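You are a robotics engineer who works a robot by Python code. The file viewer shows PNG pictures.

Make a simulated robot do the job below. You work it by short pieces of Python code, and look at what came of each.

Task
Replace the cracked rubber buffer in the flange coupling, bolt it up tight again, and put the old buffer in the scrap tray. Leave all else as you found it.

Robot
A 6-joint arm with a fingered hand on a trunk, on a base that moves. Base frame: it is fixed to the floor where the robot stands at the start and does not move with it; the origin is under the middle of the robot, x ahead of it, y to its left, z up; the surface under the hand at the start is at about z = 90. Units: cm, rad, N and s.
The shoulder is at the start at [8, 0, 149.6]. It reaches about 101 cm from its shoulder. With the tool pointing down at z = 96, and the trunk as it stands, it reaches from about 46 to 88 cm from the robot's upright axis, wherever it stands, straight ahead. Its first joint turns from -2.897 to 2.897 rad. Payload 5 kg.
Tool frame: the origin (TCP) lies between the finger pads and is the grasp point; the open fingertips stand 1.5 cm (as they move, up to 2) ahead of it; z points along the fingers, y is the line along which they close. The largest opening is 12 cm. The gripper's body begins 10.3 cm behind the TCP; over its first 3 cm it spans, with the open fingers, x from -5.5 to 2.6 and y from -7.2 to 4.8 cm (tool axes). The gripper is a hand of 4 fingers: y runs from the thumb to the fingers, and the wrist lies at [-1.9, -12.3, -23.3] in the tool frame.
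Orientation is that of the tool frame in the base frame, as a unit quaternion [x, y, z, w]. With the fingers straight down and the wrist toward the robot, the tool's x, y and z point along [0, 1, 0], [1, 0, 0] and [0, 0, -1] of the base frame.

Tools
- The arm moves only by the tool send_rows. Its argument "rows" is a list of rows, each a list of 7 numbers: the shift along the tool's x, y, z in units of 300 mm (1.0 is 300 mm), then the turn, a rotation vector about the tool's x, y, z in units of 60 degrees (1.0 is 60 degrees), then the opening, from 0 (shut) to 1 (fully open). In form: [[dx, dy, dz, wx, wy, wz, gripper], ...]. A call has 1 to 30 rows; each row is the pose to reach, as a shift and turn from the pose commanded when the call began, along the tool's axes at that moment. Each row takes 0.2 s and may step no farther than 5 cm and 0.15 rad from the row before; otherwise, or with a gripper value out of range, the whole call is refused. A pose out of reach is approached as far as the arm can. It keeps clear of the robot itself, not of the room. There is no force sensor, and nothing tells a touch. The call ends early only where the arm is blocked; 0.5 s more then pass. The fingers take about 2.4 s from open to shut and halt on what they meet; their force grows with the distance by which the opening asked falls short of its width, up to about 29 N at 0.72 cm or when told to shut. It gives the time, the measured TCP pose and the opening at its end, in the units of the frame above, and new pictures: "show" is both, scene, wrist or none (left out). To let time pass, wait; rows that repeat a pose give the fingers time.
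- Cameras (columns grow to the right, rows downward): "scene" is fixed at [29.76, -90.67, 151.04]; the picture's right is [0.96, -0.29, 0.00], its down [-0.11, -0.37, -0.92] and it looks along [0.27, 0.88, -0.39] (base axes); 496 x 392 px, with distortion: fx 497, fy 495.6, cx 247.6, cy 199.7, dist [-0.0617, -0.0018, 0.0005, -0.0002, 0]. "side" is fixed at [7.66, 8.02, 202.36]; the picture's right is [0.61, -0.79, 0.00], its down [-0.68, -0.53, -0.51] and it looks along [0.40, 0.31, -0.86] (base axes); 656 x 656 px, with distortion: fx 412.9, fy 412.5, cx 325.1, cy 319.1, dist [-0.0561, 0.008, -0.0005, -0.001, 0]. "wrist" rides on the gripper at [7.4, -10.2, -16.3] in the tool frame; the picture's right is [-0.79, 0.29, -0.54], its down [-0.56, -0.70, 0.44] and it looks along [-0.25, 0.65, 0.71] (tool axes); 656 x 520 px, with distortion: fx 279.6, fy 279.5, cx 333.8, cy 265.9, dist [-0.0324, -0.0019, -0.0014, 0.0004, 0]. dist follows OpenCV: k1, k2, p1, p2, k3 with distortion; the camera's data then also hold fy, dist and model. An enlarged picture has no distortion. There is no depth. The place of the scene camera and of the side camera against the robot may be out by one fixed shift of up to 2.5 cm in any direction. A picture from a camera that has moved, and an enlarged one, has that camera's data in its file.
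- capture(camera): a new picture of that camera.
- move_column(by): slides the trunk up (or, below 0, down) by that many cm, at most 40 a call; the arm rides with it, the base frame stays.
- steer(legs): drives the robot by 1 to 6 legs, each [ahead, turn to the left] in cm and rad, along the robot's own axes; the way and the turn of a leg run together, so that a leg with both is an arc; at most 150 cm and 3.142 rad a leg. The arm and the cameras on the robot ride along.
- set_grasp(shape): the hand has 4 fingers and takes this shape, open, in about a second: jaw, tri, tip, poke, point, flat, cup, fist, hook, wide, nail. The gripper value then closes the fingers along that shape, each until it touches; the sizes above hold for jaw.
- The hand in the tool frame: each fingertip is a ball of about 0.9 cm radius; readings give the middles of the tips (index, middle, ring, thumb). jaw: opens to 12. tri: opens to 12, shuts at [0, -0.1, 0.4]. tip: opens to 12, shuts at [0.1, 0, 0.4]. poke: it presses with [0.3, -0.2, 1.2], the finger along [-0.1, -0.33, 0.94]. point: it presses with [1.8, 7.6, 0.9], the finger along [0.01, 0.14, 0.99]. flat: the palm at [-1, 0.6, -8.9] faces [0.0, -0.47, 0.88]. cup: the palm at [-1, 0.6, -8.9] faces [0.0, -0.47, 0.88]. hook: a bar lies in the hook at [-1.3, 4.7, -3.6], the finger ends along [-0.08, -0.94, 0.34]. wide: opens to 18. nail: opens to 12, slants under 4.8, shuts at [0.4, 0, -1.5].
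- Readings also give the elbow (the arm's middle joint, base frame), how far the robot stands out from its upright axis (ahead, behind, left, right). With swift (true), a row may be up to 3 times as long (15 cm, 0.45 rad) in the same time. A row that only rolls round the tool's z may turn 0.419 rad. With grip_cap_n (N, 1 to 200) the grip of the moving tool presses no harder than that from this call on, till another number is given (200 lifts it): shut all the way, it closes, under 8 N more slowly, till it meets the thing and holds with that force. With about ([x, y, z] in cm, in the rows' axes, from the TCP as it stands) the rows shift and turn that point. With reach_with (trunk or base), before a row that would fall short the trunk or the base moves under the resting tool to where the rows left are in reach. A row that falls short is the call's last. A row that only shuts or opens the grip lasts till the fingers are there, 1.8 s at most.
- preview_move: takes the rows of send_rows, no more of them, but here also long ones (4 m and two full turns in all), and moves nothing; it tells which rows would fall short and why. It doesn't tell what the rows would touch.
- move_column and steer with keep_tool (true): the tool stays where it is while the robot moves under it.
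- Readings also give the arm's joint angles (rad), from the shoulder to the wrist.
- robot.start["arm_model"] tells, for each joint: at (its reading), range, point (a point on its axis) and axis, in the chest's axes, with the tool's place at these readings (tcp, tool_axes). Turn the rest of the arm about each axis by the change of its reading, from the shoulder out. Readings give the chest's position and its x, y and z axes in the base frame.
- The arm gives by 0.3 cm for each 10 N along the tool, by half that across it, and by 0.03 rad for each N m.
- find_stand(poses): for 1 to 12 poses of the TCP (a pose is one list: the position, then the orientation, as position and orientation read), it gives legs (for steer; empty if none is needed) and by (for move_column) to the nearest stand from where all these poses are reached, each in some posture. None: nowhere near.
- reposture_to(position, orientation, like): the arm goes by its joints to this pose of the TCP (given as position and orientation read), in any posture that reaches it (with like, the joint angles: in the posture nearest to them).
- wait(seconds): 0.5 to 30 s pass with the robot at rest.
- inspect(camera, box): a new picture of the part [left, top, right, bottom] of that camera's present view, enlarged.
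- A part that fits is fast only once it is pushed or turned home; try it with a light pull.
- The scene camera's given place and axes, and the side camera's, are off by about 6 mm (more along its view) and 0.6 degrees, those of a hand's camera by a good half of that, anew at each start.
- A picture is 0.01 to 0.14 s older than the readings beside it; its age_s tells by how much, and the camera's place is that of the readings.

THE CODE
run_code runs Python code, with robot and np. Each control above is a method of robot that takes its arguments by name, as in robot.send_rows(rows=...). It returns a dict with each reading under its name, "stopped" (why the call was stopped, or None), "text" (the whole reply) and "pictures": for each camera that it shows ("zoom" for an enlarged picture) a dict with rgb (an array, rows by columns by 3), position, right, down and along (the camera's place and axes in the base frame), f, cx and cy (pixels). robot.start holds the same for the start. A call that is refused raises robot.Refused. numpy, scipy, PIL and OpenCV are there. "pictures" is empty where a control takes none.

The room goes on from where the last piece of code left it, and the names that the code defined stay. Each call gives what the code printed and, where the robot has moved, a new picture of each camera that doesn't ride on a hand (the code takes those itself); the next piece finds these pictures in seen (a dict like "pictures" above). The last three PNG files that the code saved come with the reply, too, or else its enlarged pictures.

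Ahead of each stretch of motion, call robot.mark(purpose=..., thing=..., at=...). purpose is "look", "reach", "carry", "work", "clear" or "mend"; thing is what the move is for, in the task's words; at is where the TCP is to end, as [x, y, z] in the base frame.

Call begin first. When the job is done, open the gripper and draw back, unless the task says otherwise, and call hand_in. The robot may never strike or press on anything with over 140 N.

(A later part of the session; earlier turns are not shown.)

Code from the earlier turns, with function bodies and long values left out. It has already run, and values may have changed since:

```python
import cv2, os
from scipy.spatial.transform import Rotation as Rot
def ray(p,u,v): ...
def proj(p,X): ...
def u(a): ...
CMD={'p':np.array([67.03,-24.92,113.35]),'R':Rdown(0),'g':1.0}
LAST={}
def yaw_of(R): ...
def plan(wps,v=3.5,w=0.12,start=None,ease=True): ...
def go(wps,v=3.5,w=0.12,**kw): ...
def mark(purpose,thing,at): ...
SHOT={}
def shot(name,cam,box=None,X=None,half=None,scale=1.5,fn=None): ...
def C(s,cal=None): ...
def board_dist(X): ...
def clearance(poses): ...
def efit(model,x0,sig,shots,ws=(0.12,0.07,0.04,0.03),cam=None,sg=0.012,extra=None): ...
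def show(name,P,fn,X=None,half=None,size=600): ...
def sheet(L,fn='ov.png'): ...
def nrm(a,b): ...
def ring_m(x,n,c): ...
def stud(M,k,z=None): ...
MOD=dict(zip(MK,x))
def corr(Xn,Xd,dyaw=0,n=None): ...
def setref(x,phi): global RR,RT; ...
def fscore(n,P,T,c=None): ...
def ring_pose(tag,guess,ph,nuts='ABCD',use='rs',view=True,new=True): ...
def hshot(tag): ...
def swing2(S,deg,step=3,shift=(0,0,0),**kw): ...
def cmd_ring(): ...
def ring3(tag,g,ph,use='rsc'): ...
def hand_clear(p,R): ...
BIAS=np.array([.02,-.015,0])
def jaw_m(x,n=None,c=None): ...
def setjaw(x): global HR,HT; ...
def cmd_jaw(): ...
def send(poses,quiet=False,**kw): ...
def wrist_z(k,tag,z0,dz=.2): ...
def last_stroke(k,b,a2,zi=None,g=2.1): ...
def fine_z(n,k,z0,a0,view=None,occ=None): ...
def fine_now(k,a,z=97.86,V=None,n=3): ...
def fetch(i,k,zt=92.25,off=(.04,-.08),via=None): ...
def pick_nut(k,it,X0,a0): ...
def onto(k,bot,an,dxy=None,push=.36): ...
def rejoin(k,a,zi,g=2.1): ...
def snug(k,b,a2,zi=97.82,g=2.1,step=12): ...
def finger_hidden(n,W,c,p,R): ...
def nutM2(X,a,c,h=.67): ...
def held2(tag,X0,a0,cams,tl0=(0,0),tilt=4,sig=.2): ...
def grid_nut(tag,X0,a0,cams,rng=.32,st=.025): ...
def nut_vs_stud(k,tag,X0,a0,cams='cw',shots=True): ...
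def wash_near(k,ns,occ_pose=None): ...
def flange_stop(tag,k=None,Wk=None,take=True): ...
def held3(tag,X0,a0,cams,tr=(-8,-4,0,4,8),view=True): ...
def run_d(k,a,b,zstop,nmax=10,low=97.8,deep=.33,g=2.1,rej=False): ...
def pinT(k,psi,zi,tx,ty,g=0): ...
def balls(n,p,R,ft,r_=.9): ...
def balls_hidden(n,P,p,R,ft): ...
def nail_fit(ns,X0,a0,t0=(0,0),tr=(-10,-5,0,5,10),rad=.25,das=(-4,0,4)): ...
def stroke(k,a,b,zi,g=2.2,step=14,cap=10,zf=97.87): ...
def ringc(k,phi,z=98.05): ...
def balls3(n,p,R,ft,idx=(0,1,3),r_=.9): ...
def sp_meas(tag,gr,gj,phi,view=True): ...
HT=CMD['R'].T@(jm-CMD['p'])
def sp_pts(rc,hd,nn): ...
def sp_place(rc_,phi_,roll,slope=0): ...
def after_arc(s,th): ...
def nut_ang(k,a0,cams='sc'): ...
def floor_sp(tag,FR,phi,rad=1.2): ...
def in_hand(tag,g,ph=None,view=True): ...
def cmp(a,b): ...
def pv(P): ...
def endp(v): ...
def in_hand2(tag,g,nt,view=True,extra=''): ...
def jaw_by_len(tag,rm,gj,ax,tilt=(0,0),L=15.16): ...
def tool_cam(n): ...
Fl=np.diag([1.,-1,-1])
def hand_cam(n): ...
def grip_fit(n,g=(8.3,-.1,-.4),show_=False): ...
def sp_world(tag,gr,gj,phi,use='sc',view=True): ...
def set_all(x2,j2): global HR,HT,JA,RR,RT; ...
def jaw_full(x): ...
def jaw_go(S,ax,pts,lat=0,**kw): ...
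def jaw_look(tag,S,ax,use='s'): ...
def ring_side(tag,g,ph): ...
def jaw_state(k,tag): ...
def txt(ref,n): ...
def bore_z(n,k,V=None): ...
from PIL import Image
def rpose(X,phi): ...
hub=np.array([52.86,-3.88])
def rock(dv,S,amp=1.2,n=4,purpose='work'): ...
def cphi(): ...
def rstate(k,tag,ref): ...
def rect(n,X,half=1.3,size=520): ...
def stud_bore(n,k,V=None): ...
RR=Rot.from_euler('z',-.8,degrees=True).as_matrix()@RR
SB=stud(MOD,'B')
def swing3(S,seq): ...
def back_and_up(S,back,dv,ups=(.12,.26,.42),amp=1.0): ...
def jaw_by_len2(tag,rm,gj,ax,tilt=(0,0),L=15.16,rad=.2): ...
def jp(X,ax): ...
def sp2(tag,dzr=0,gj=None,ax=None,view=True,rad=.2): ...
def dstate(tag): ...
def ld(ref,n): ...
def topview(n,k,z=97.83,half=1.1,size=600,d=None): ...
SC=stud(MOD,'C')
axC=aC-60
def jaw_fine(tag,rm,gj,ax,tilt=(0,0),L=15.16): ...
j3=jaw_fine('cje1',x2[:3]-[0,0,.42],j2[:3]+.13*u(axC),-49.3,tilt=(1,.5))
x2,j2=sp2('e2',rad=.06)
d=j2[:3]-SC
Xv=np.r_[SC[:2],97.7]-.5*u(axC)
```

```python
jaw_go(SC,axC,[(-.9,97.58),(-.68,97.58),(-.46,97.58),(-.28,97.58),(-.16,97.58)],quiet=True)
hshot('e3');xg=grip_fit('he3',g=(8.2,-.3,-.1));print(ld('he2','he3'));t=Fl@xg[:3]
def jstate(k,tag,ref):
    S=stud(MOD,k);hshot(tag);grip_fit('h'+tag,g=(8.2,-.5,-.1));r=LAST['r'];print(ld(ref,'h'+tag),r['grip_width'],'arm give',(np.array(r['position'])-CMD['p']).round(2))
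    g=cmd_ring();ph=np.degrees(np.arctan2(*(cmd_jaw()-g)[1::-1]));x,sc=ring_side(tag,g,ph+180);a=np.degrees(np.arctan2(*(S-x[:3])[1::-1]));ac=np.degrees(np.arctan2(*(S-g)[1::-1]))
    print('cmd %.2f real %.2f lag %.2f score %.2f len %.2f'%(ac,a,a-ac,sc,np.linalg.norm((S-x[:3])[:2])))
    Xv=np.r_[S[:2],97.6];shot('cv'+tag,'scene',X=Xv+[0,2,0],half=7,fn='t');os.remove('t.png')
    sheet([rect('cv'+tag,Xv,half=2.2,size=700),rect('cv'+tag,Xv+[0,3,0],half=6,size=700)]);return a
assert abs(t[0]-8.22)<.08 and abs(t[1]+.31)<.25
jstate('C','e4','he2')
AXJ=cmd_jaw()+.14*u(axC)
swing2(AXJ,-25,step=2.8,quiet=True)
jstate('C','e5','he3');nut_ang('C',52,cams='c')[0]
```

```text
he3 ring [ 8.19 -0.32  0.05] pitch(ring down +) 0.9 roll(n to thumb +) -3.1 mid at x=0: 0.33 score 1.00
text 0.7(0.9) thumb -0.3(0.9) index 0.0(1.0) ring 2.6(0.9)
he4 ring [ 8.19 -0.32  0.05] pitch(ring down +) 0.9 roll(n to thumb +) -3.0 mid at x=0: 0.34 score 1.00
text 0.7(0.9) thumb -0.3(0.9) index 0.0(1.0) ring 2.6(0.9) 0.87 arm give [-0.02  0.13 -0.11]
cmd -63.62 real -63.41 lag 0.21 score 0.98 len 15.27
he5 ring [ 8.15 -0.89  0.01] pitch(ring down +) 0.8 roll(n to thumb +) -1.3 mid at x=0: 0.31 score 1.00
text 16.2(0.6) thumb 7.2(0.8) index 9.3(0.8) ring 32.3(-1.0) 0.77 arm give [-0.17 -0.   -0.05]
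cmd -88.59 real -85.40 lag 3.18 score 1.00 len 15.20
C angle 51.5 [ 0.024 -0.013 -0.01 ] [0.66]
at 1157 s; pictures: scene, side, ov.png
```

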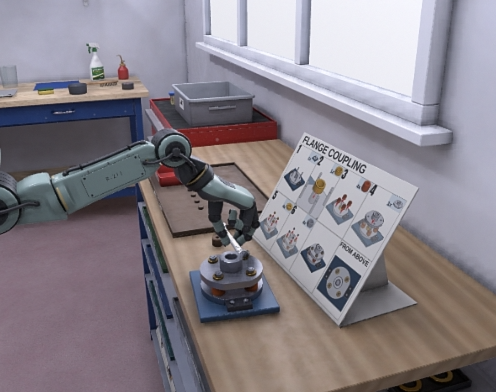

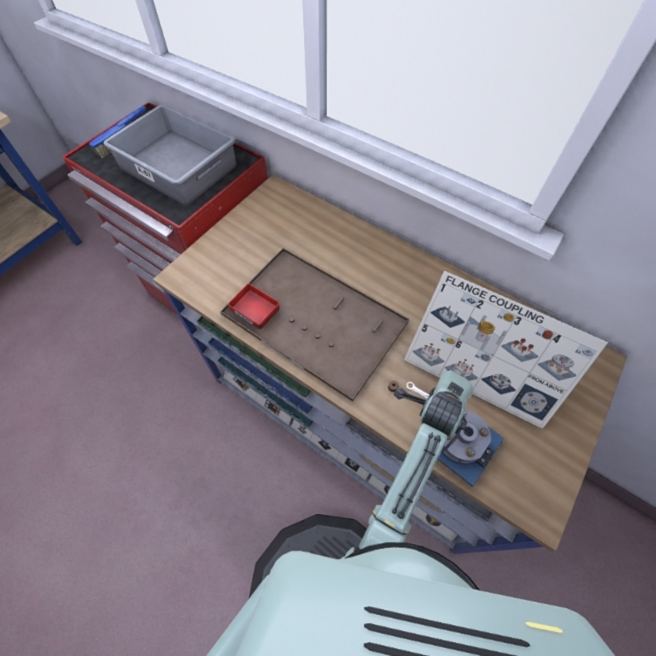

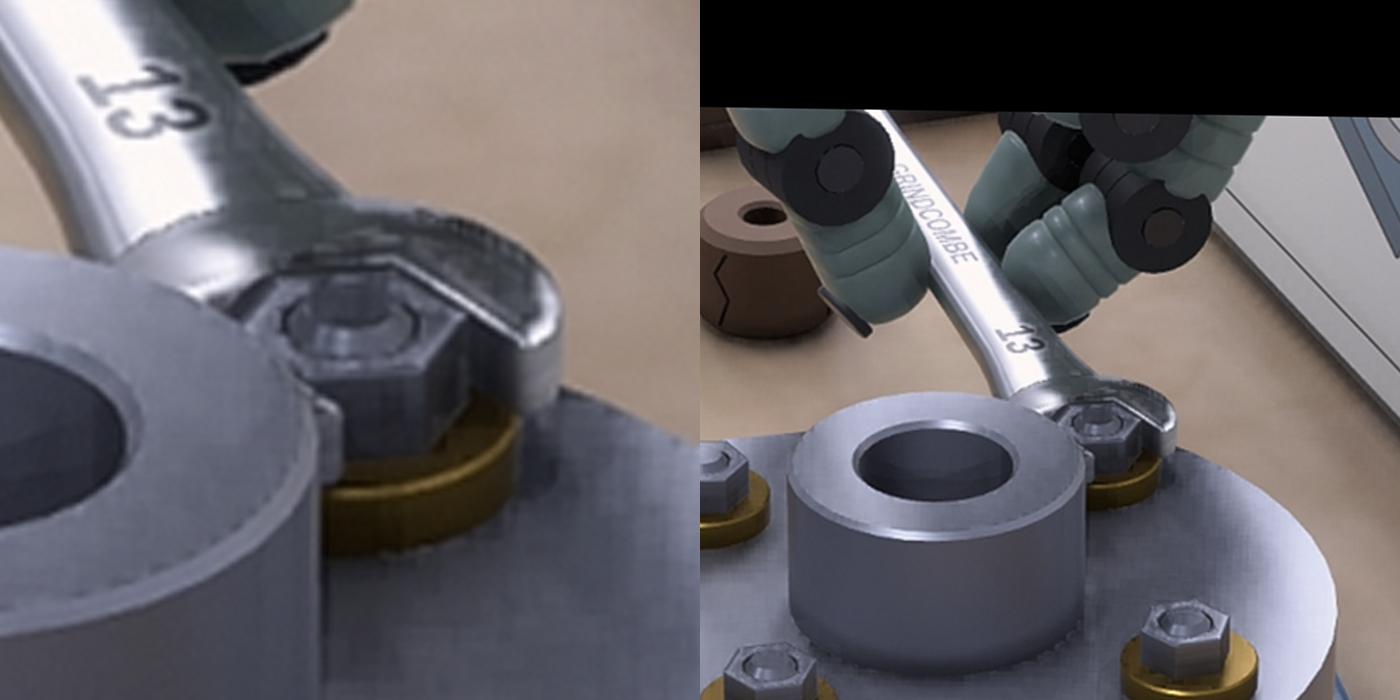

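```python
swing2(AXJ,-11,step=1.6,quiet=True)
jstate('C','e6','he3');print(nut_ang('C',42,cams='c')[0])
```

```text
he6 ring [ 8.18 -1.23  0.01] pitch(ring down +) 0.8 roll(n to thumb +) -1.4 mid at x=0: 0.31 score 1.00
text 26.8(0.5) thumb 14.1(0.8) index 9.3(0.6) ring -3.5(0.1) 0.89 arm give [-0.34 -0.03 -0.16]
cmd -99.58 real -95.87 lag 3.71 score 0.30 len 15.04
C angle 41.8 [ 0.011 -0.016 -0.021] [0.74]
41.802178545234405
at 1159 s; pictures: scene, side, ov.png
```

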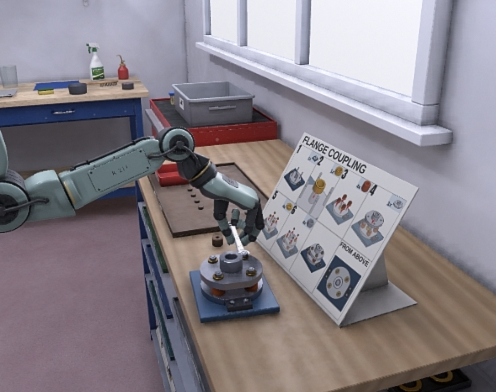

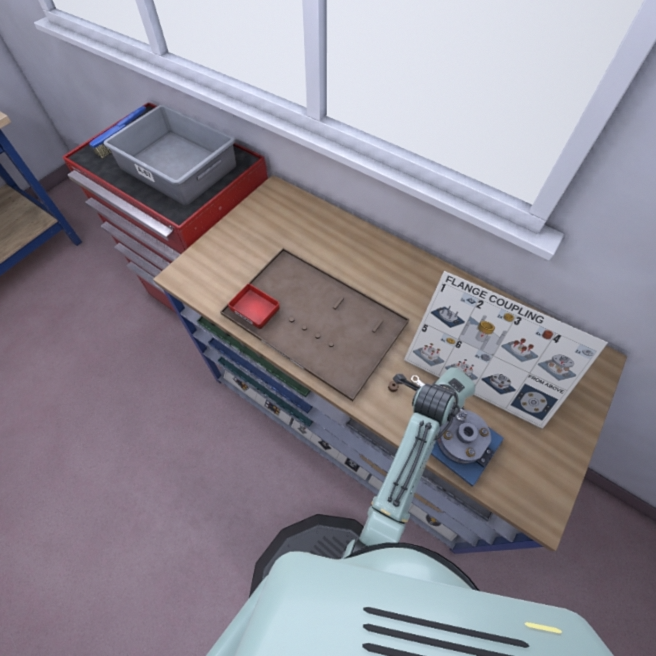

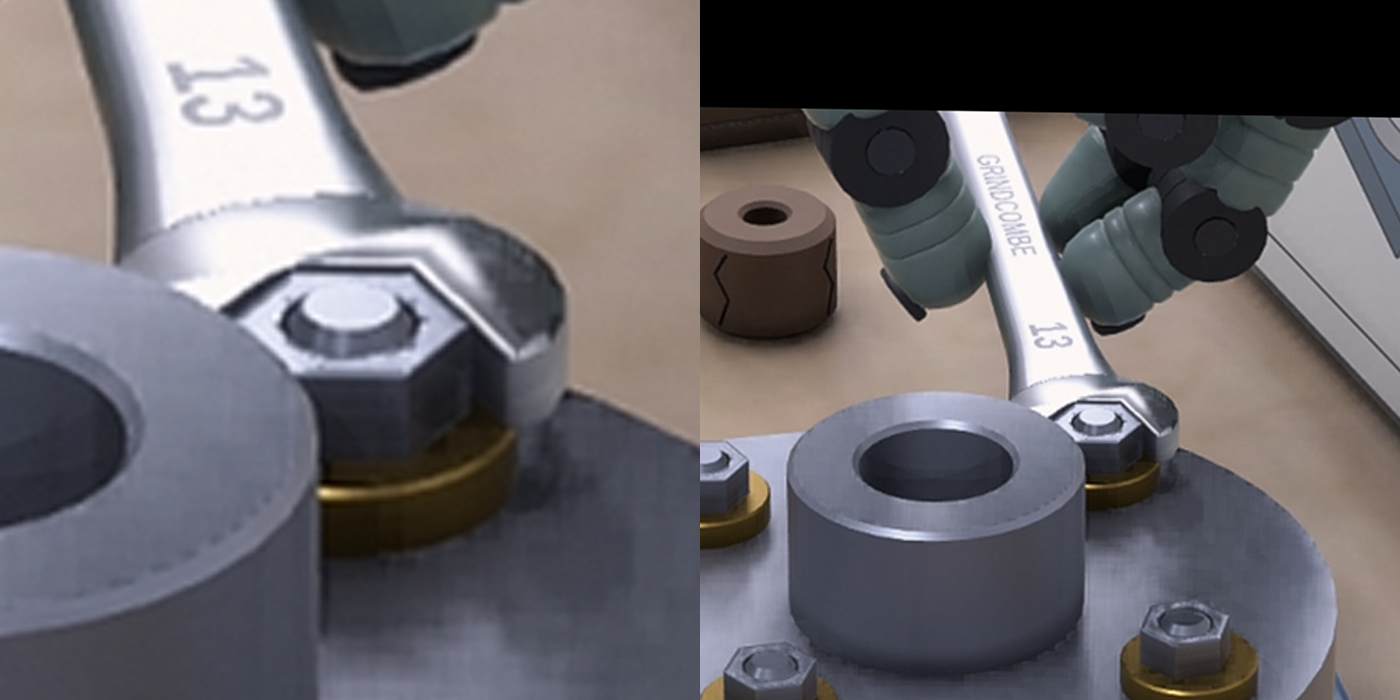

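```python
swing2(AXJ,7.2,step=1.8,quiet=True)
a=jstate('C','e7','he3');aC=nut_ang('C',42,cams='c')[0];MOD.update(aC=aC)
print('jaw axis',a+14.5,'nut',aC-120)
shot('tmp','wrist',fn='w')
```

```text
he7 ring [ 8.25 -0.37 -0.17] pitch(ring down +) -0.4 roll(n to thumb +) -2.6 mid at x=0: 0.31 score 1.00
text -0.5(0.7) thumb 3.0(0.8) index 1.0(0.7) ring -6.1(0.7) 1.0 arm give [0.11 0.08 0.11]
cmd -92.38 real -92.83 lag -0.44 score 1.00 len 15.25
C angle 42.8 [ 0.014 -0.017 -0.021] [0.78]
jaw axis -78.32665997784686 nut -77.19828530363964
at 1161 s; pictures: scene, side, ov.png, w.png
```

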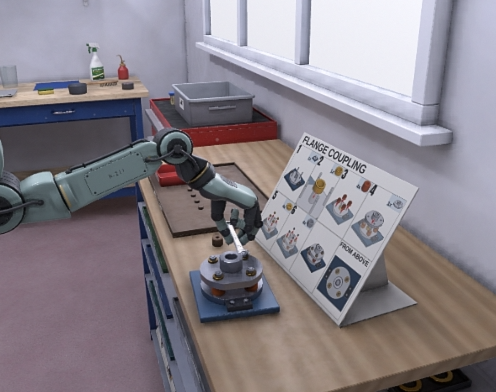

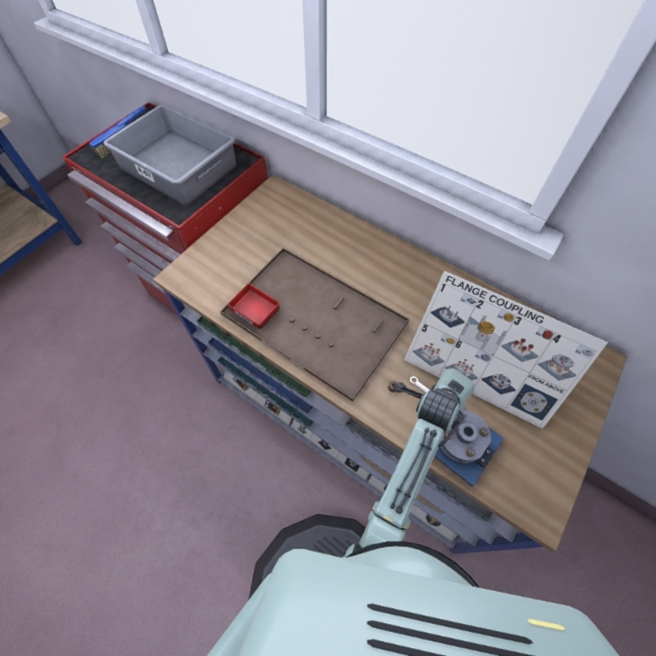

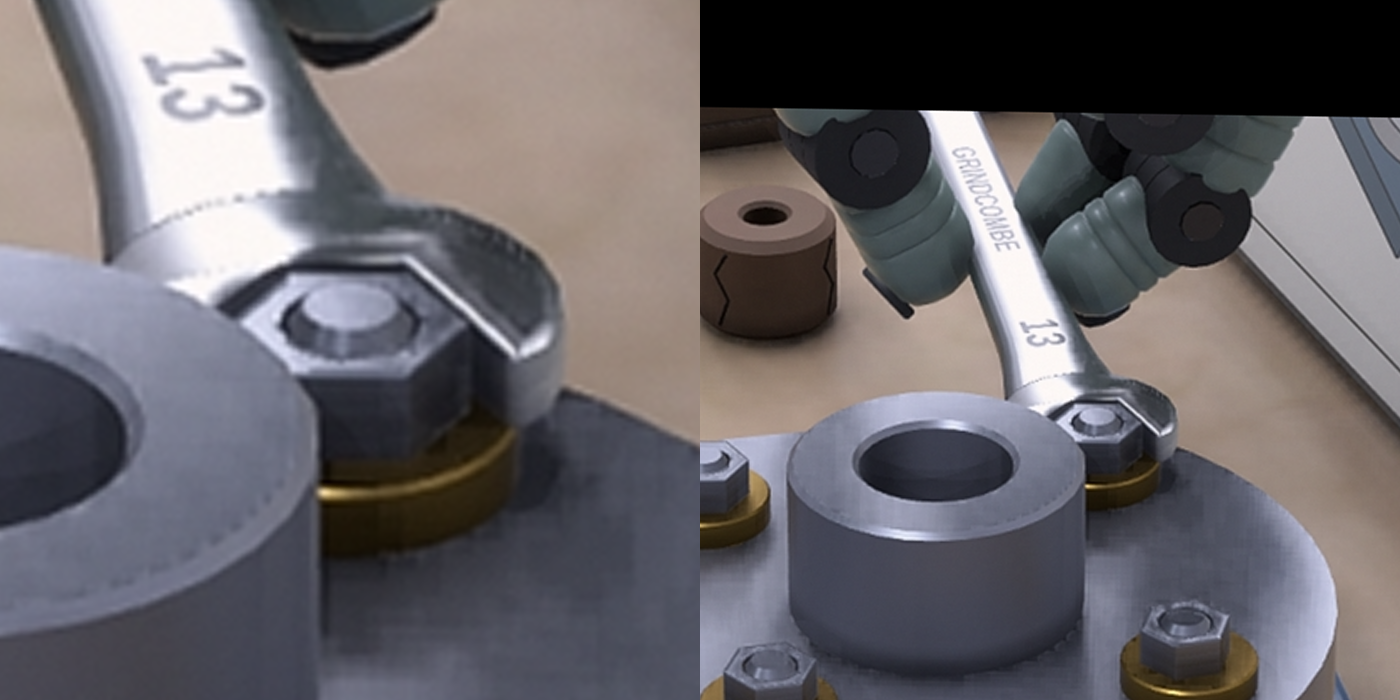

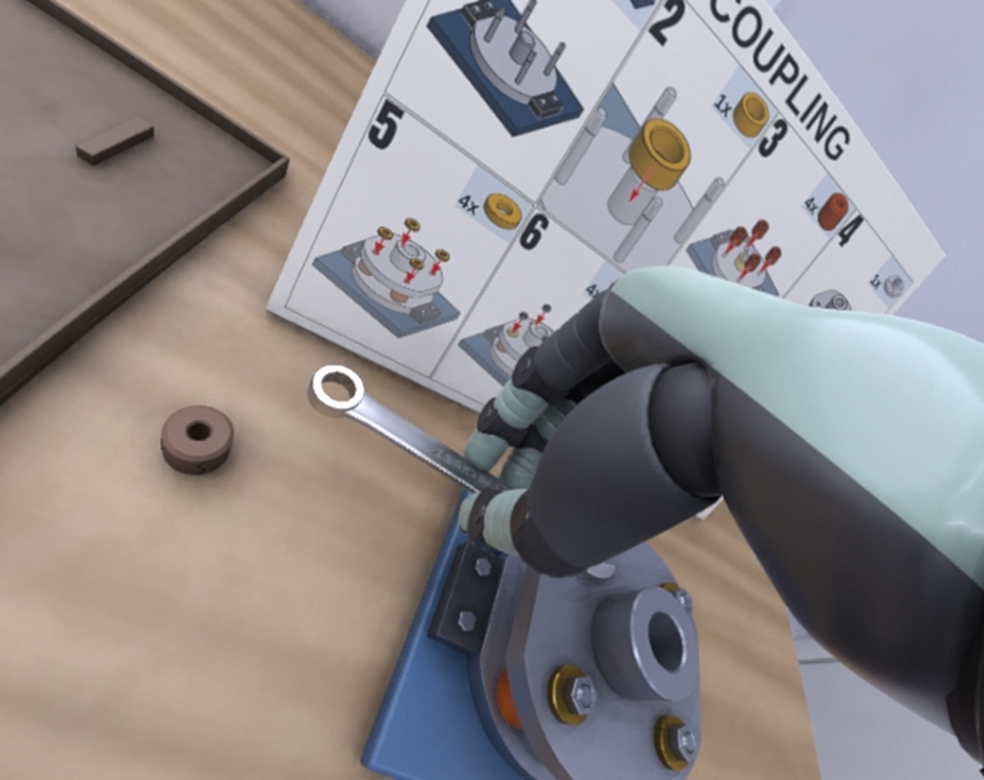

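```python
axn=-77.5;a_=np.r_[AXJ[:2],0];Rz=Rot.from_euler('z',.8,degrees=True).as_matrix();p0=a_+Rz@(CMD['p']-a_);R0j=Rz@CMD['R']
L=[(p0+d*u(axn)+[0,0,z],R0j,0) for d,z in((-.03,0),(-.2,0),(-.45,0.01),(-.8,.03),(-1.2,.08),(-1.55,.25),(-1.7,.6))]
mark('clear','spanner',L[-1][0]);send(L,quiet=True)
hshot('e8');xg=grip_fit('he8',g=(8.2,-.3,-.1));r=LAST['r'];print(ld('he3','he8'),r['grip_width'],r['fingertips']);cmp('he3','he8')
for t in('hd10','hd14','he0','he2','he3','he5','he6','he7'): print(t,SHOT[t]['r']['grip_width'])
```

```text
he8 ring [ 8.27 -0.51  0.05] pitch(ring down +) 1.2 roll(n to thumb +) -4.4 mid at x=0: 0.30 score 1.00
text 4.6(0.8) thumb 3.0(0.8) index 2.1(0.7) ring 13.7(0.8) 0.99 [[1.08, 1.2, 0.41], [-1.06, 1.33, 0.48], [-3.36, -0.46, -7.75], [0.04, -1.6, 0.25]]
hd10 0.83
hd14 0.84
he0 0.85
he2 0.85
he3 0.87
he5 0.77
he6 0.89
he7 1.0
at 1162 s; pictures: scene, side, ov.png
```

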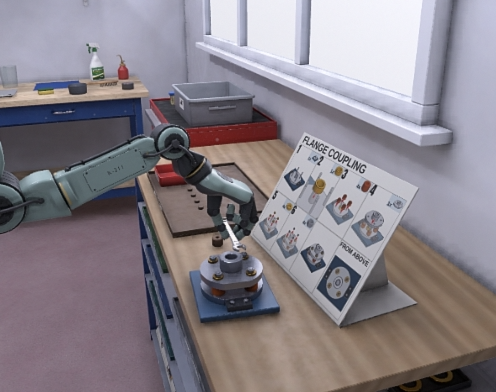

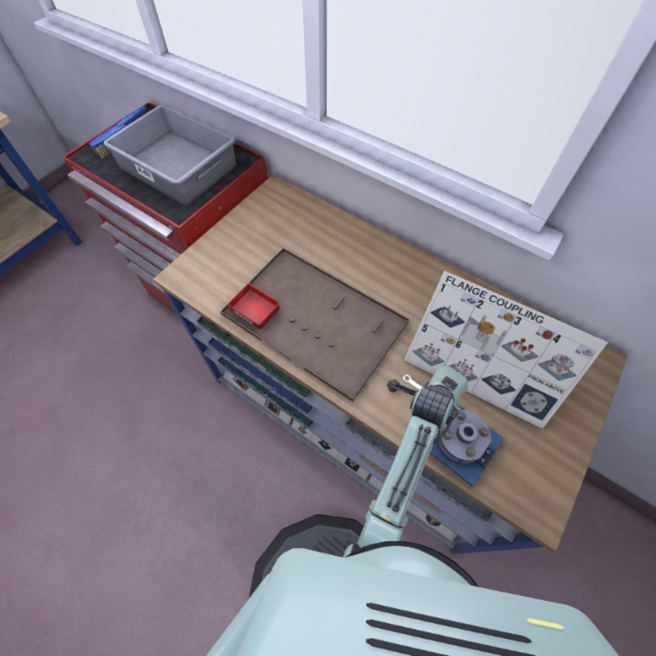

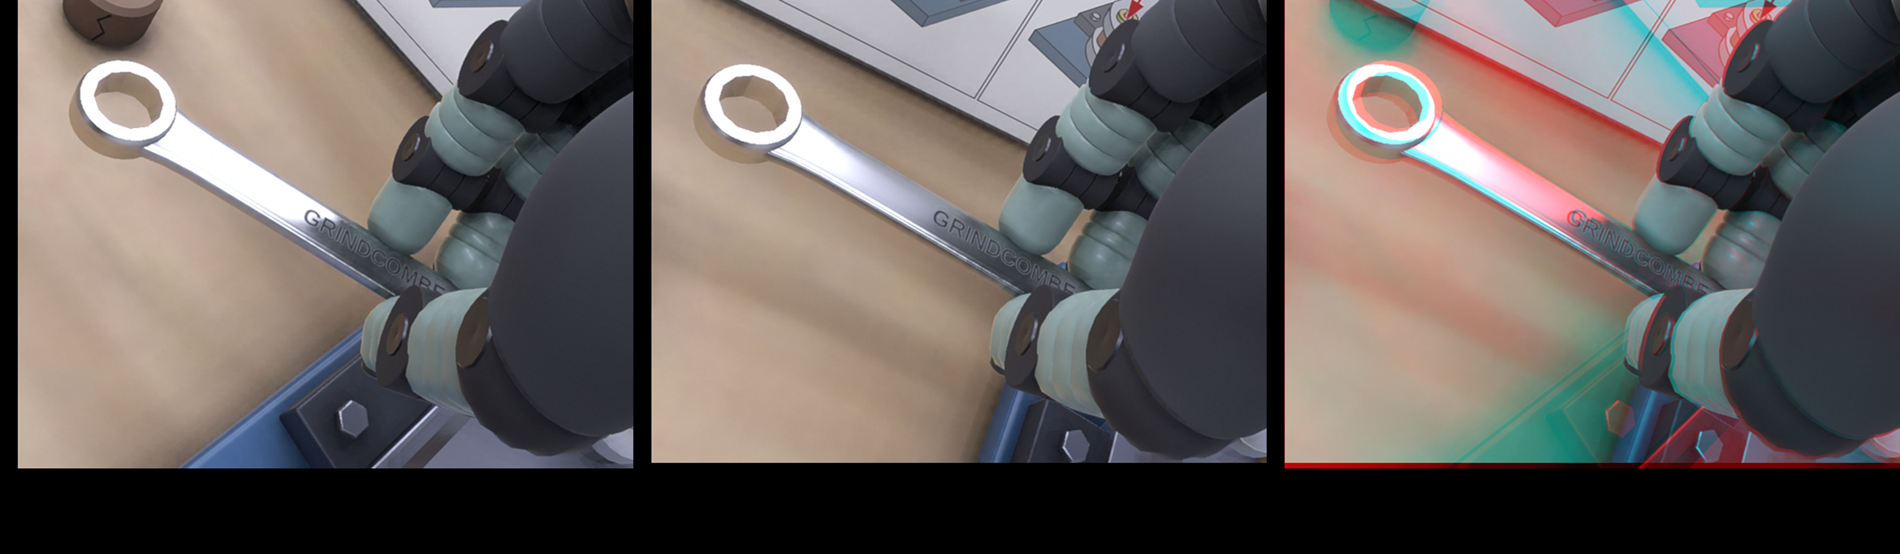

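```python
x2,j2=sp2('e9',dzr=-.05,rad=.25,view=False)
RT=np.array([8.26,-.51,.13])
hv=np.array([-6.9,.12,.33])-(RT+[0,0,.42]);hv/=np.linalg.norm(hv);nv=np.array([0,-.045,-1.]);nv-=hv*(nv@hv);nv/=np.linalg.norm(nv)
print('old RR',RR);RR=np.stack([hv,np.cross(nv,hv),nv],1).T;print(RR)
print('measured handle in tool',CMD['R'].T@(j2[:3]-x2[:3]+[0,0,.42])/15.16,'ring',CMD['R'].T@(x2[:3]-CMD['p']))
aB=nut_ang('B',61.,cams='c')[0];MOD.update(aB=aB);phB=aB-120
print(cmd_ring(),cphi())
W=[(*rpose((55.5,15.0,100.6),-88),None),(*rpose((55.5,8,101.6),-78),None),(*rpose((55.8,-2,101.4),-65),None),(*rpose((SB[0],SB[1]+.8,100.5),phB-1),None),(*rpose((SB[0],SB[1],99.4),phB),None),(*rpose((SB[0],SB[1],98.92),phB),None)]
P=plan(W,v=[1.0,2.0,2.4,2.0,.8,.35],w=.07)
clearance(P[::2]);print(pv(P),len(P))
for p,R,g in P:
    pts=np.array([p+R@(RT+s*(HT-RT)+[0,0,.85 if s==0 else .3]) for s in np.linspace(0,1,12)]+[p+R@np.array([x,y,1.5]) for x in(-2,1) for y in(-2.5,1.5,3)])
    d=np.linalg.norm(pts[:,:2]-hub,axis=1);m=d<3.7
    print(p.round(1),round(yaw_of(R)),'over hub clr',(pts[m,2].min()-99.27).round(2) if m.any() else None,hand_clear(p,R),round(board_dist(p+R@HT),1))
```

```text
ring [56.224 16.122 98.371  3.546  1.291 89.535] 1.0 vs cmd [-0.252 -0.056 -0.   ]
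jaw [ 56.091   0.965  98.211   2.65    1.737 -75.455] 0.84 handle dir -90.5
jaw vs cmd [ 0.082 -0.062  0.031]
old RR [[-1.     0.022  0.004]
 [ 0.022  0.999  0.03 ]
 [-0.003  0.03  -1.   ]]
[[-0.999  0.042 -0.014]
 [ 0.042  0.998 -0.045]
 [ 0.013 -0.045 -0.999]]
measured handle in tool [-0.999  0.051 -0.012] ring [ 8.245 -0.586  0.092]
B angle 62.3 [-0.009 -0.009 -0.019] [0.7]
[56.302 16.132 98.335] -91.02884664085549
clear wrist/hand/cam [26.301  2.529 25.762] ik err 0.0 q end [ 0.453  0.304  0.     1.513  0.495 -1.473 -0.932]
every row is in reach 17
[56.2  7.8 98.9] -3 over hub clr None 7.08 13.3
[56.   7.5 99.8] -2 over hub clr None 7.46 13.9
[ 56.    6.8 100.5] -1 over hub clr None 7.81 14.2
[ 56.1   5.7 101. ] 1 over hub clr None 8.05 14.2
[ 56.5   3.8 101.3] 4 over hub clr None 8.11 13.9
[ 57.    1.5 101.6] 7 over hub clr 0.87 7.9 13.5
[ 57.5  -0.7 101.6] 11 over hub clr 0.92 7.65 13.0
[ 58.   -3.  101.6] 14 over hub clr 0.9 7.38 12.5
[ 58.6  -5.4 101.5] 17 over hub clr 0.89 7.1 11.9
[ 59.1  -7.8 101.5] 20 over hub clr None 6.84 11.4
[ 59.6 -10.  101.4] 23 over hub clr 1.24 6.58 10.8
[ 60.1 -12.2 101. ] 27 over hub clr 0.88 6.18 10.1
[ 60.5 -13.6 100.5] 29 over hub clr None 5.81 9.5
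[ 60.6 -14.2  99.8] 30 over hub clr None 5.46 9.0
[ 60.6 -14.3  99.3] 30 over hub clr None 5.18 8.7
[ 60.6 -14.3  99. ] 30 over hub clr None 5.05 8.6
[ 60.6 -14.3  98.9] 30 over hub clr None 5.01 8.6
at 1162 s; pictures: scene, side, 3166_zoom.png, 3168_zoom.png, 3170_zoom.png
```

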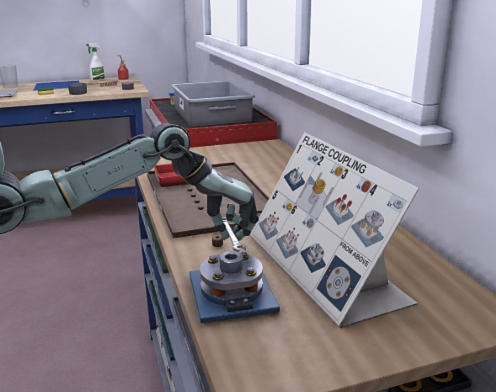

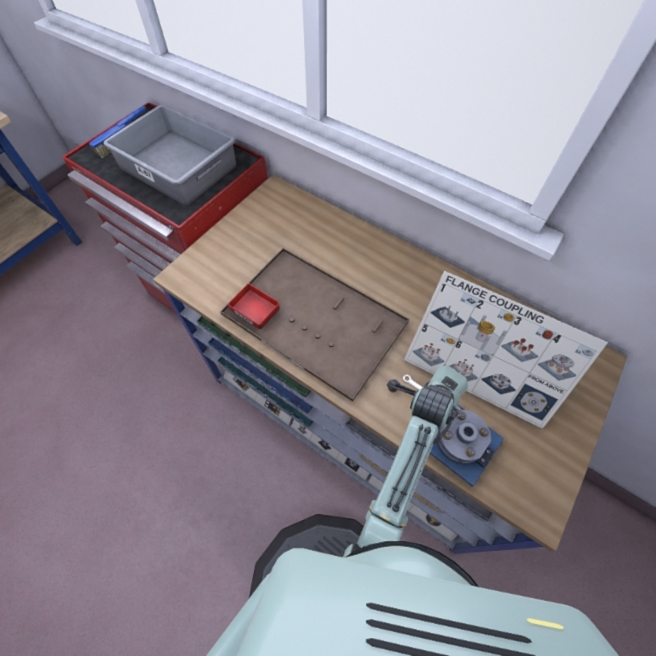

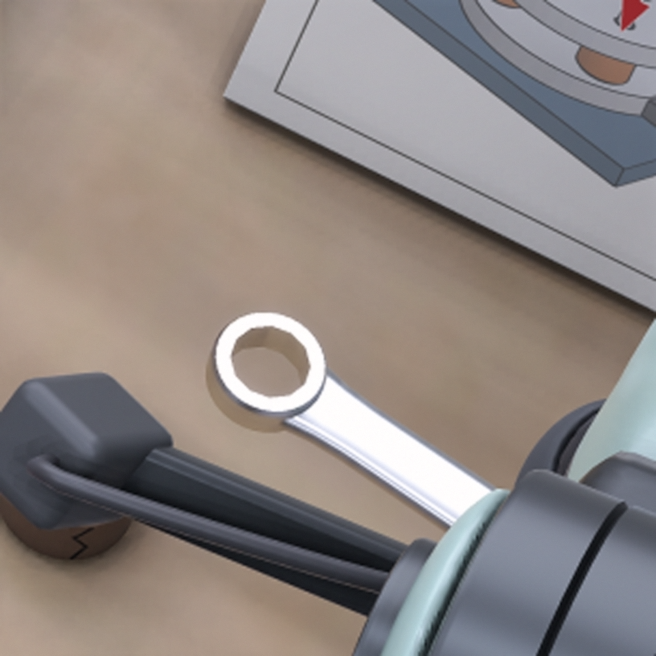

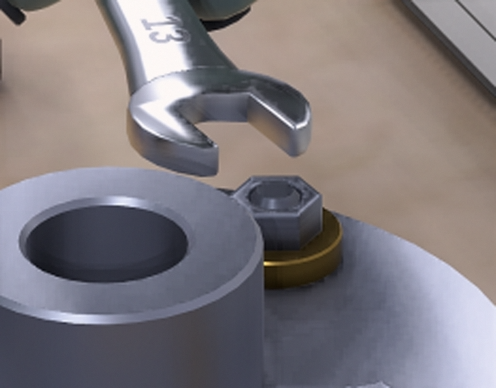

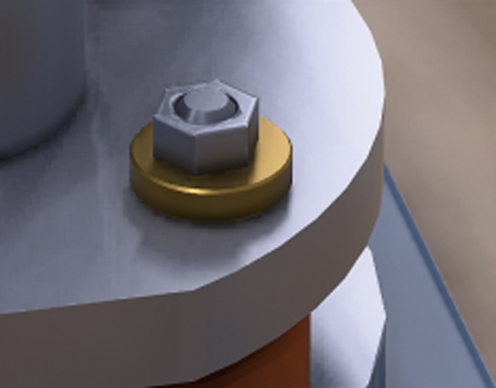

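```python
RT=np.array([8.25,-.55,.11]);hv=np.array([-.999,.048,-.012]);hv/=np.linalg.norm(hv);nv=np.array([0,.062,-1.]);nv-=hv*(nv@hv);nv/=np.linalg.norm(nv)
RR=np.stack([hv,np.cross(nv,hv),nv],1).T;print(RR)
MOD.update(aB=61.3);phB=61.3-120
W=[(*rpose((55.8,15.2,100.6),-88),None),(*rpose((55.6,8,101.6),-78),None),(*rpose((55.8,-2,101.4),-65),None),(*rpose((SB[0],SB[1]+.8,100.5),phB-1),None),(*rpose((SB[0],SB[1],99.4),phB),None),(*rpose((SB[0],SB[1],98.92),phB),None)]
P=plan(W,v=[1.0,2.0,2.2,1.8,.8,.35],w=.07);print(pv(P),min(hand_clear(p,R) for p,R,g in P))
mark('reach','nut of the flange coupling',P[-1][0]);send(P,quiet=True,grip_cap_n=7.5)
hshot('f0');xg=grip_fit('hf0',g=(8.25,-.5,.05));print(LAST['r']['grip_width'])
RTOOL=Fl@xg[:3]+[.1,-.12,0]
xr=ring_pose('f0',[SB[0],SB[1],98.92],phB,nuts='ACD',use='rs',view=False);print('off',xr[:3]-SB)
x=ring3('f0',cmd_ring(),phB,use='sc');print(x[:3]-SB)
sheet([show(n+'f0',ring_m(x,0,0)[0],None,X=x[:3]-[0,0,.4],half=1.7,size=620) for n in 'rsc'])
```

```text
[[-0.999  0.048 -0.012]
 [ 0.047  0.997  0.062]
 [ 0.015  0.061 -0.998]]
every row is in reach 5.82
hf0 ring [ 8.22 -0.75  0.18] pitch(ring down +) 1.5 roll(n to thumb +) -5.7 mid at x=0: 0.39 score 0.89
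0.67
stop [ 0.083  0.052 -0.02   0.002 -0.002  0.003] (0.91, 0.86) 
 ring(hand) [55.78  -7.46  98.798]  ring(w) [ 55.898  -7.531  98.785   1.926   1.606 -56.531] 0.99
   s wants shift [-0.049 -0.052 -0.042] 0.99
 ring rs [ 55.859  -7.557  98.852   2.254   1.833 -56.338] [0.98, 0.62]
off [-0.158 -0.133  0.903]
ring [ 55.823  -7.57   98.822   2.305   1.418 -56.697] [0.99, 0.9]
[-0.194 -0.145  0.874]
at 1166 s; pictures: scene, side, ov.png
```

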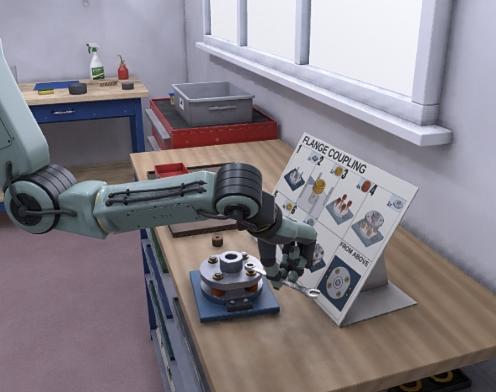

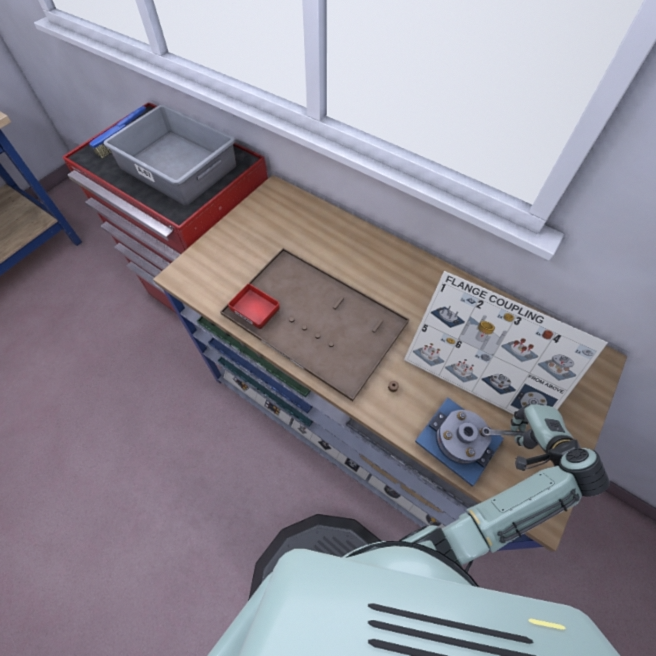

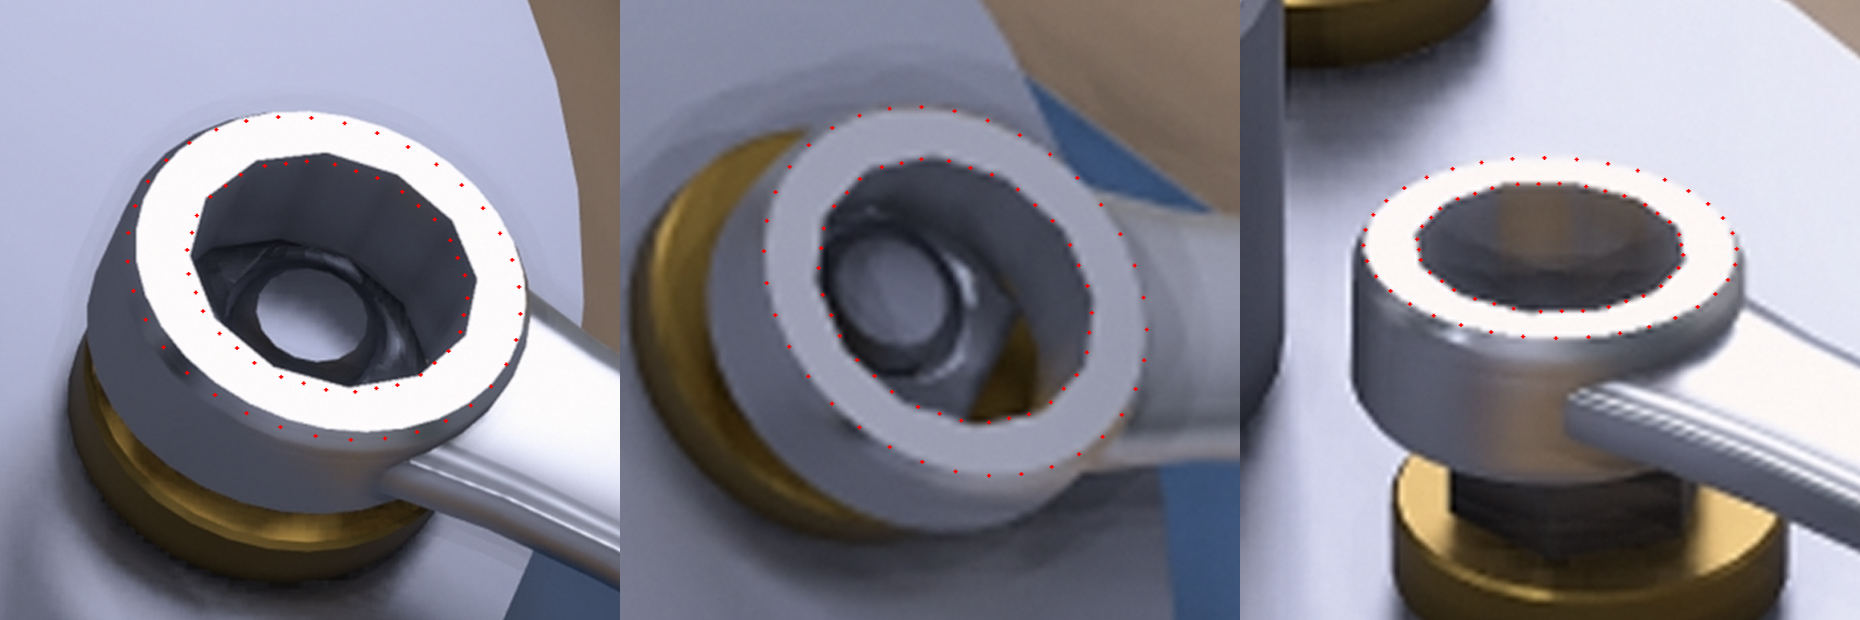

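```python
hshot('f1');xg=grip_fit('hf1',g=(8.22,-.75,.1));print(ld('he8','hf1'),LAST['r']['fingertips']);cmp('he8','hf1')
X=CMD['p'];shot('cg','scene',X=X,half=5,fn='cg',scale=2)
t_,n_,_=in_hand2('f1',(8.3,-.85,.15),(0,.1,-1))
```

```text
hf1 ring [ 8.22 -0.75  0.18] pitch(ring down +) 1.5 roll(n to thumb +) -5.8 mid at x=0: 0.39 score 0.88
text 8.7(0.7) thumb -8.0(0.7) index 3.8(0.6) ring 22.8(0.4) [[1.12, 1.17, 0.57], [-1.1, 1.35, 0.51], [-3.36, -0.46, -7.75], [0.03, -1.59, 0.43]]
ring [55.91 -7.52 98.77] in tool [ 8.204 -0.724  0.232] n [ 0.024  0.098 -0.995] score 0.99 [0.99, 0.51, 0.99, 0.99]
at 1166 s; pictures: ov.png, cg.png
```

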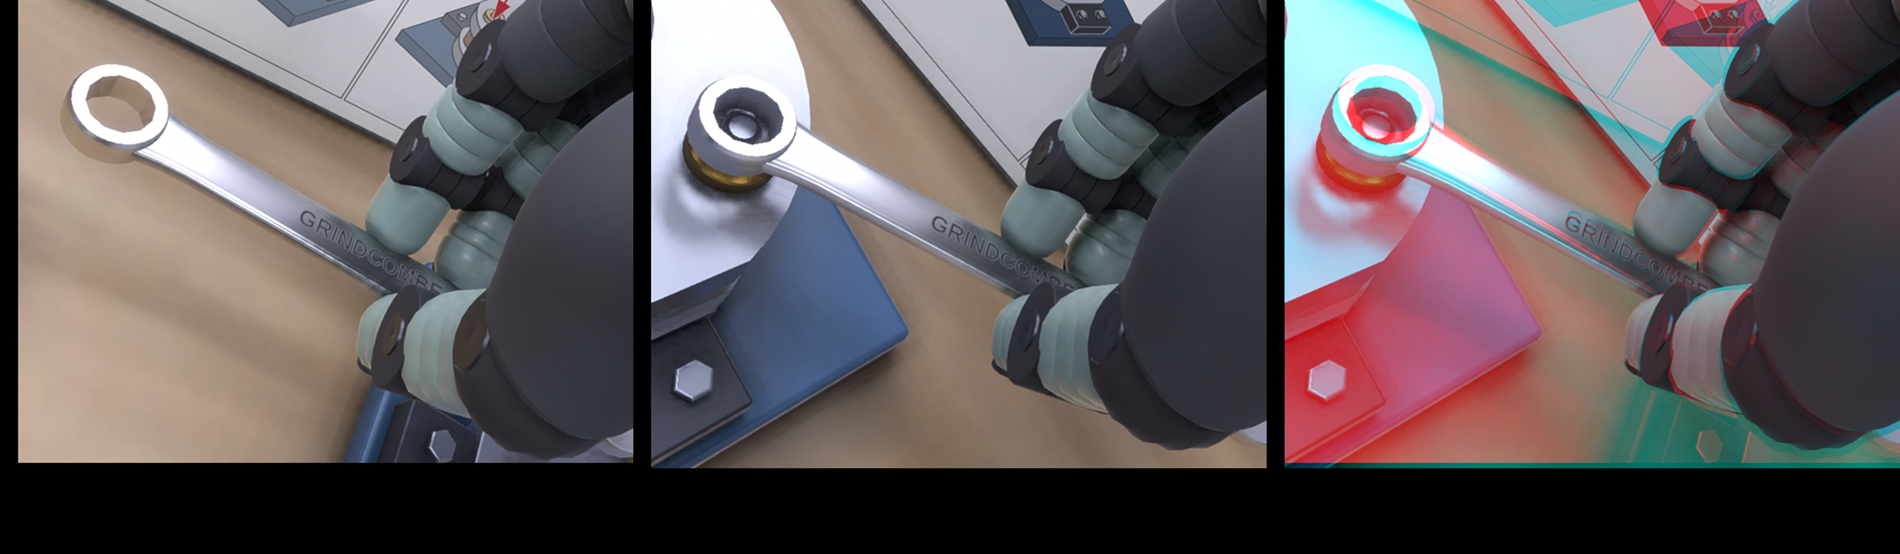

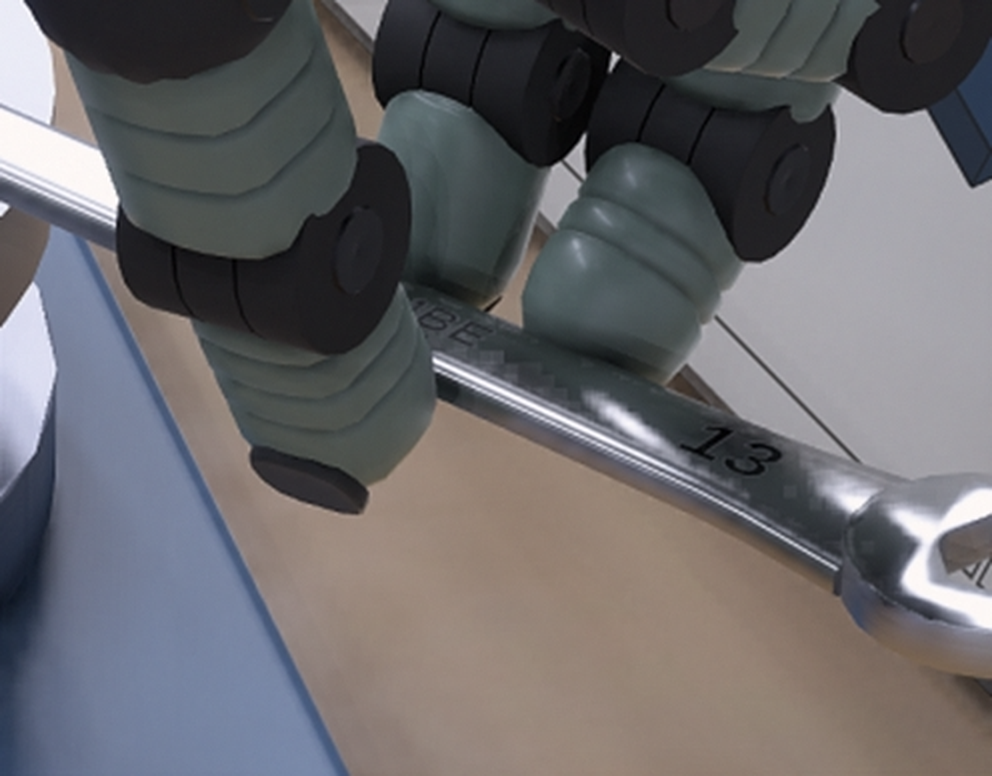

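```python
p,R=corr(x[:3],np.r_[SB[:2],98.78]+BIAS*.4,phB-x[5],n=nrm(1.6,1.1))
mark('work','nut of the flange coupling',p);go([(p,R,None)],v=.12,w=.015,quiet=True)
hshot('f2');xg=grip_fit('hf2',g=(8.22,-.75,.15));print(ld('hf1','hf2'),LAST['r']['grip_width'])
for c_,nm in(('s','side'),('c','scene')): shot(c_+'f2',nm,X=np.r_[SB[:2],98.75],half=4,fn='t')
shot('rf2','wrist',X=np.r_[SB[:2],98.25],half=2.4,fn='t');os.remove('t.png')
x=ring3('f2',np.r_[SB[:2],98.75],phB,use='sc');print(x[:3]-SB)
sheet([show(n+'f2',ring_m(x,0,0)[0],None,X=x[:3]-[0,0,.4],half=1.7,size=620) for n in 'rsc'])
```

```text
hf2 ring [ 8.22 -0.75  0.2 ] pitch(ring down +) 1.6 roll(n to thumb +) -5.6 mid at x=0: 0.39 score 0.84
text 0.2(0.9) thumb 0.0(1.0) index -0.0(0.7) ring 0.4(0.7) 0.67
ring [ 55.977  -7.487  98.711   1.017   0.494 -58.456] [0.99, 0.88]
[-0.04  -0.063  0.762]
at 1168 s; pictures: scene, side, ov.png
```

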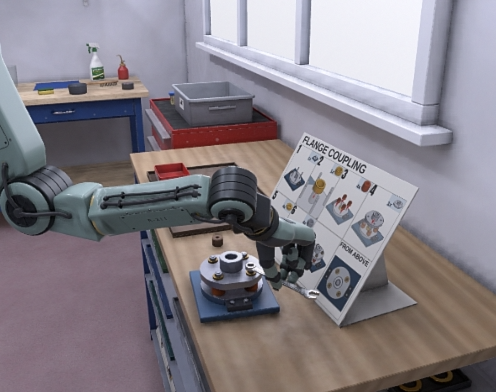

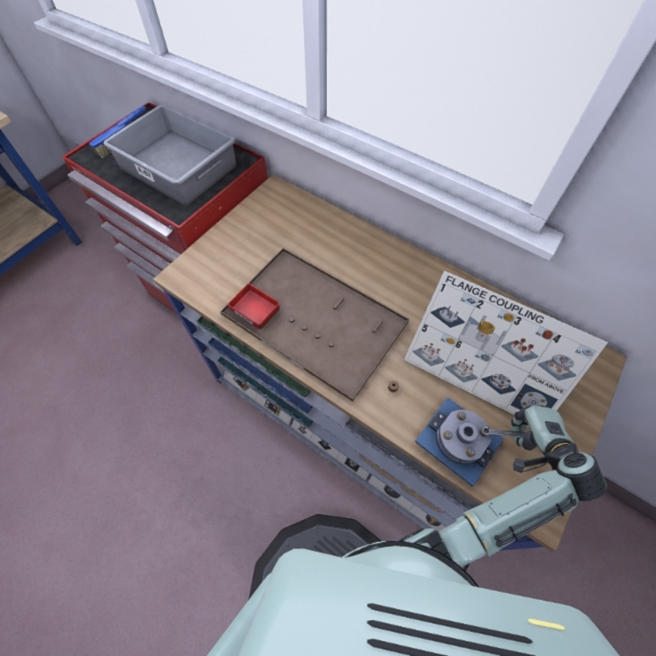

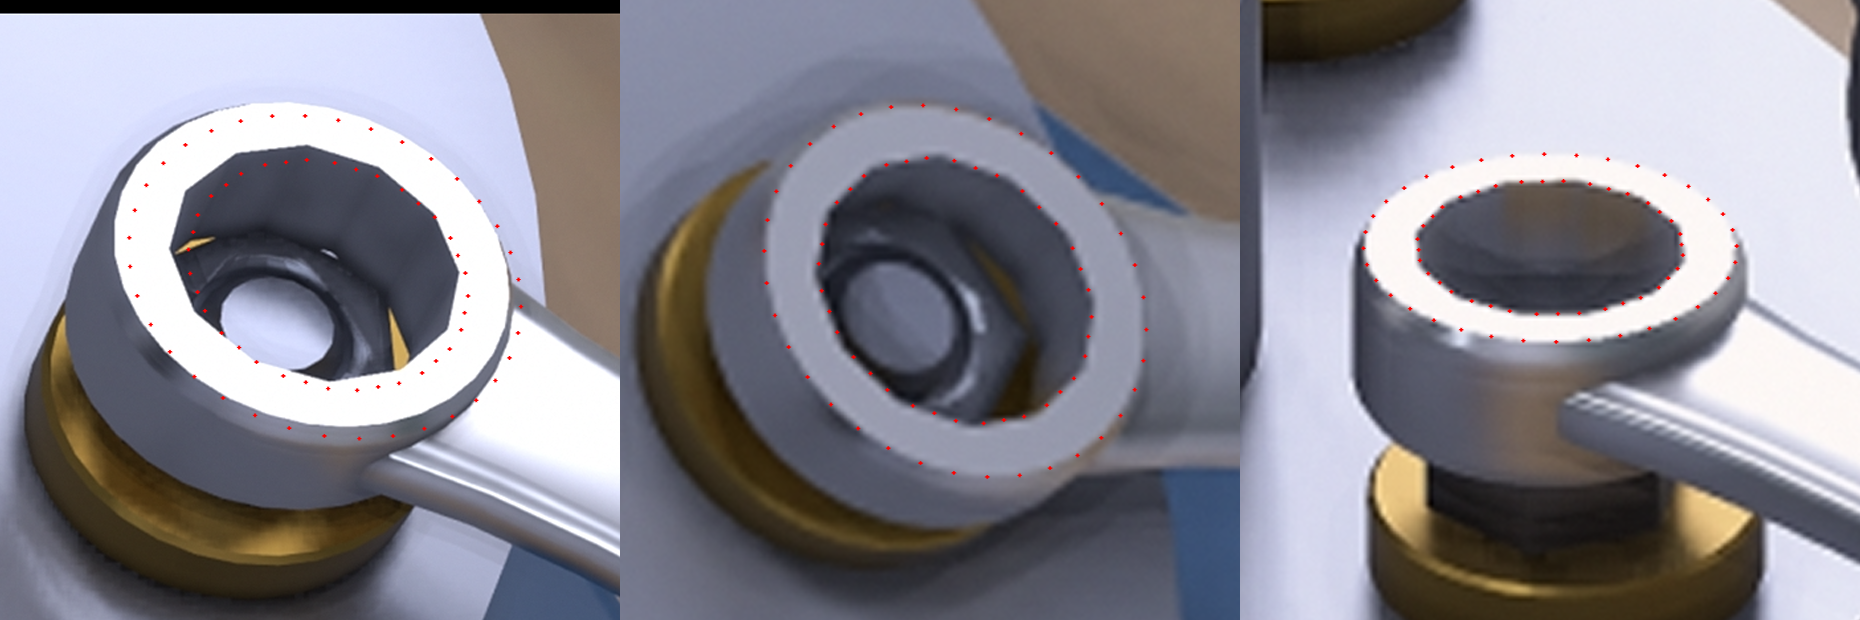

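```python
setref(x,x[5]);p0=CMD['p'].copy();R0j=CMD['R'].copy();a_=np.r_[SB[:2],0];L=[]
for f,z,a in((.7,0,0),(1,-.02,0),(1,-.12,0),(1,-.25,-.8),(1,-.38,.8),(1,-.5,-.8),(1,-.62,0)):
    Rz=Rot.from_euler('z',a,degrees=True).as_matrix();L.append((a_+Rz@(p0+f*np.array([.042,.072,0])-a_)+[0,0,z],Rz@R0j,0))
mark('work','nut of the flange coupling',L[-1][0]);send(L,quiet=True)
def rlook(k,tag,ref,z,ph):
    S=stud(MOD,k);hshot(tag);xg=grip_fit('h'+tag,g=(8.22,-.75,.1));print(ld(ref,'h'+tag),LAST['r']['grip_width'],'arm give',(np.array(LAST['r']['position'])-CMD['p']).round(2))
    for c_,nm in(('s','side'),('c','scene')): shot(c_+tag,nm,X=np.r_[S[:2],z],half=4,fn='t')
    shot('r'+tag,'wrist',X=np.r_[S[:2],z-.5],half=2.4,fn='t');os.remove('t.png')
    x=ring3(tag,np.r_[S[:2],z],ph,use='sc');print('off',(x[:3]-S).round(3),'cmd phi %.1f'%cphi())
    sheet([show(n+tag,ring_m(x,0,0)[0],None,X=x[:3]-[0,0,.4],half=1.7,size=620) for n in 'rsc']);return x
x=rlook('B','f3','hf2',98.2,phB)
```

```text
hf3 ring [ 8.03 -1.48  0.07] pitch(ring down +) 1.6 roll(n to thumb +) -7.6 mid at x=0: 0.27 score 0.75
text 21.0(0.3) thumb -21.5(-1.0) index 16.2(0.5) ring -12.4(0.6) 0.69 arm give [-0.05  0.06 -0.05]
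ring [ 55.798  -7.373  97.761  -5.316   5.783 -62.198] [0.58, 0.25]
off [-0.219  0.051 -0.187] cmd phi -58.5
at 1170 s; pictures: scene, side, ov.png
```

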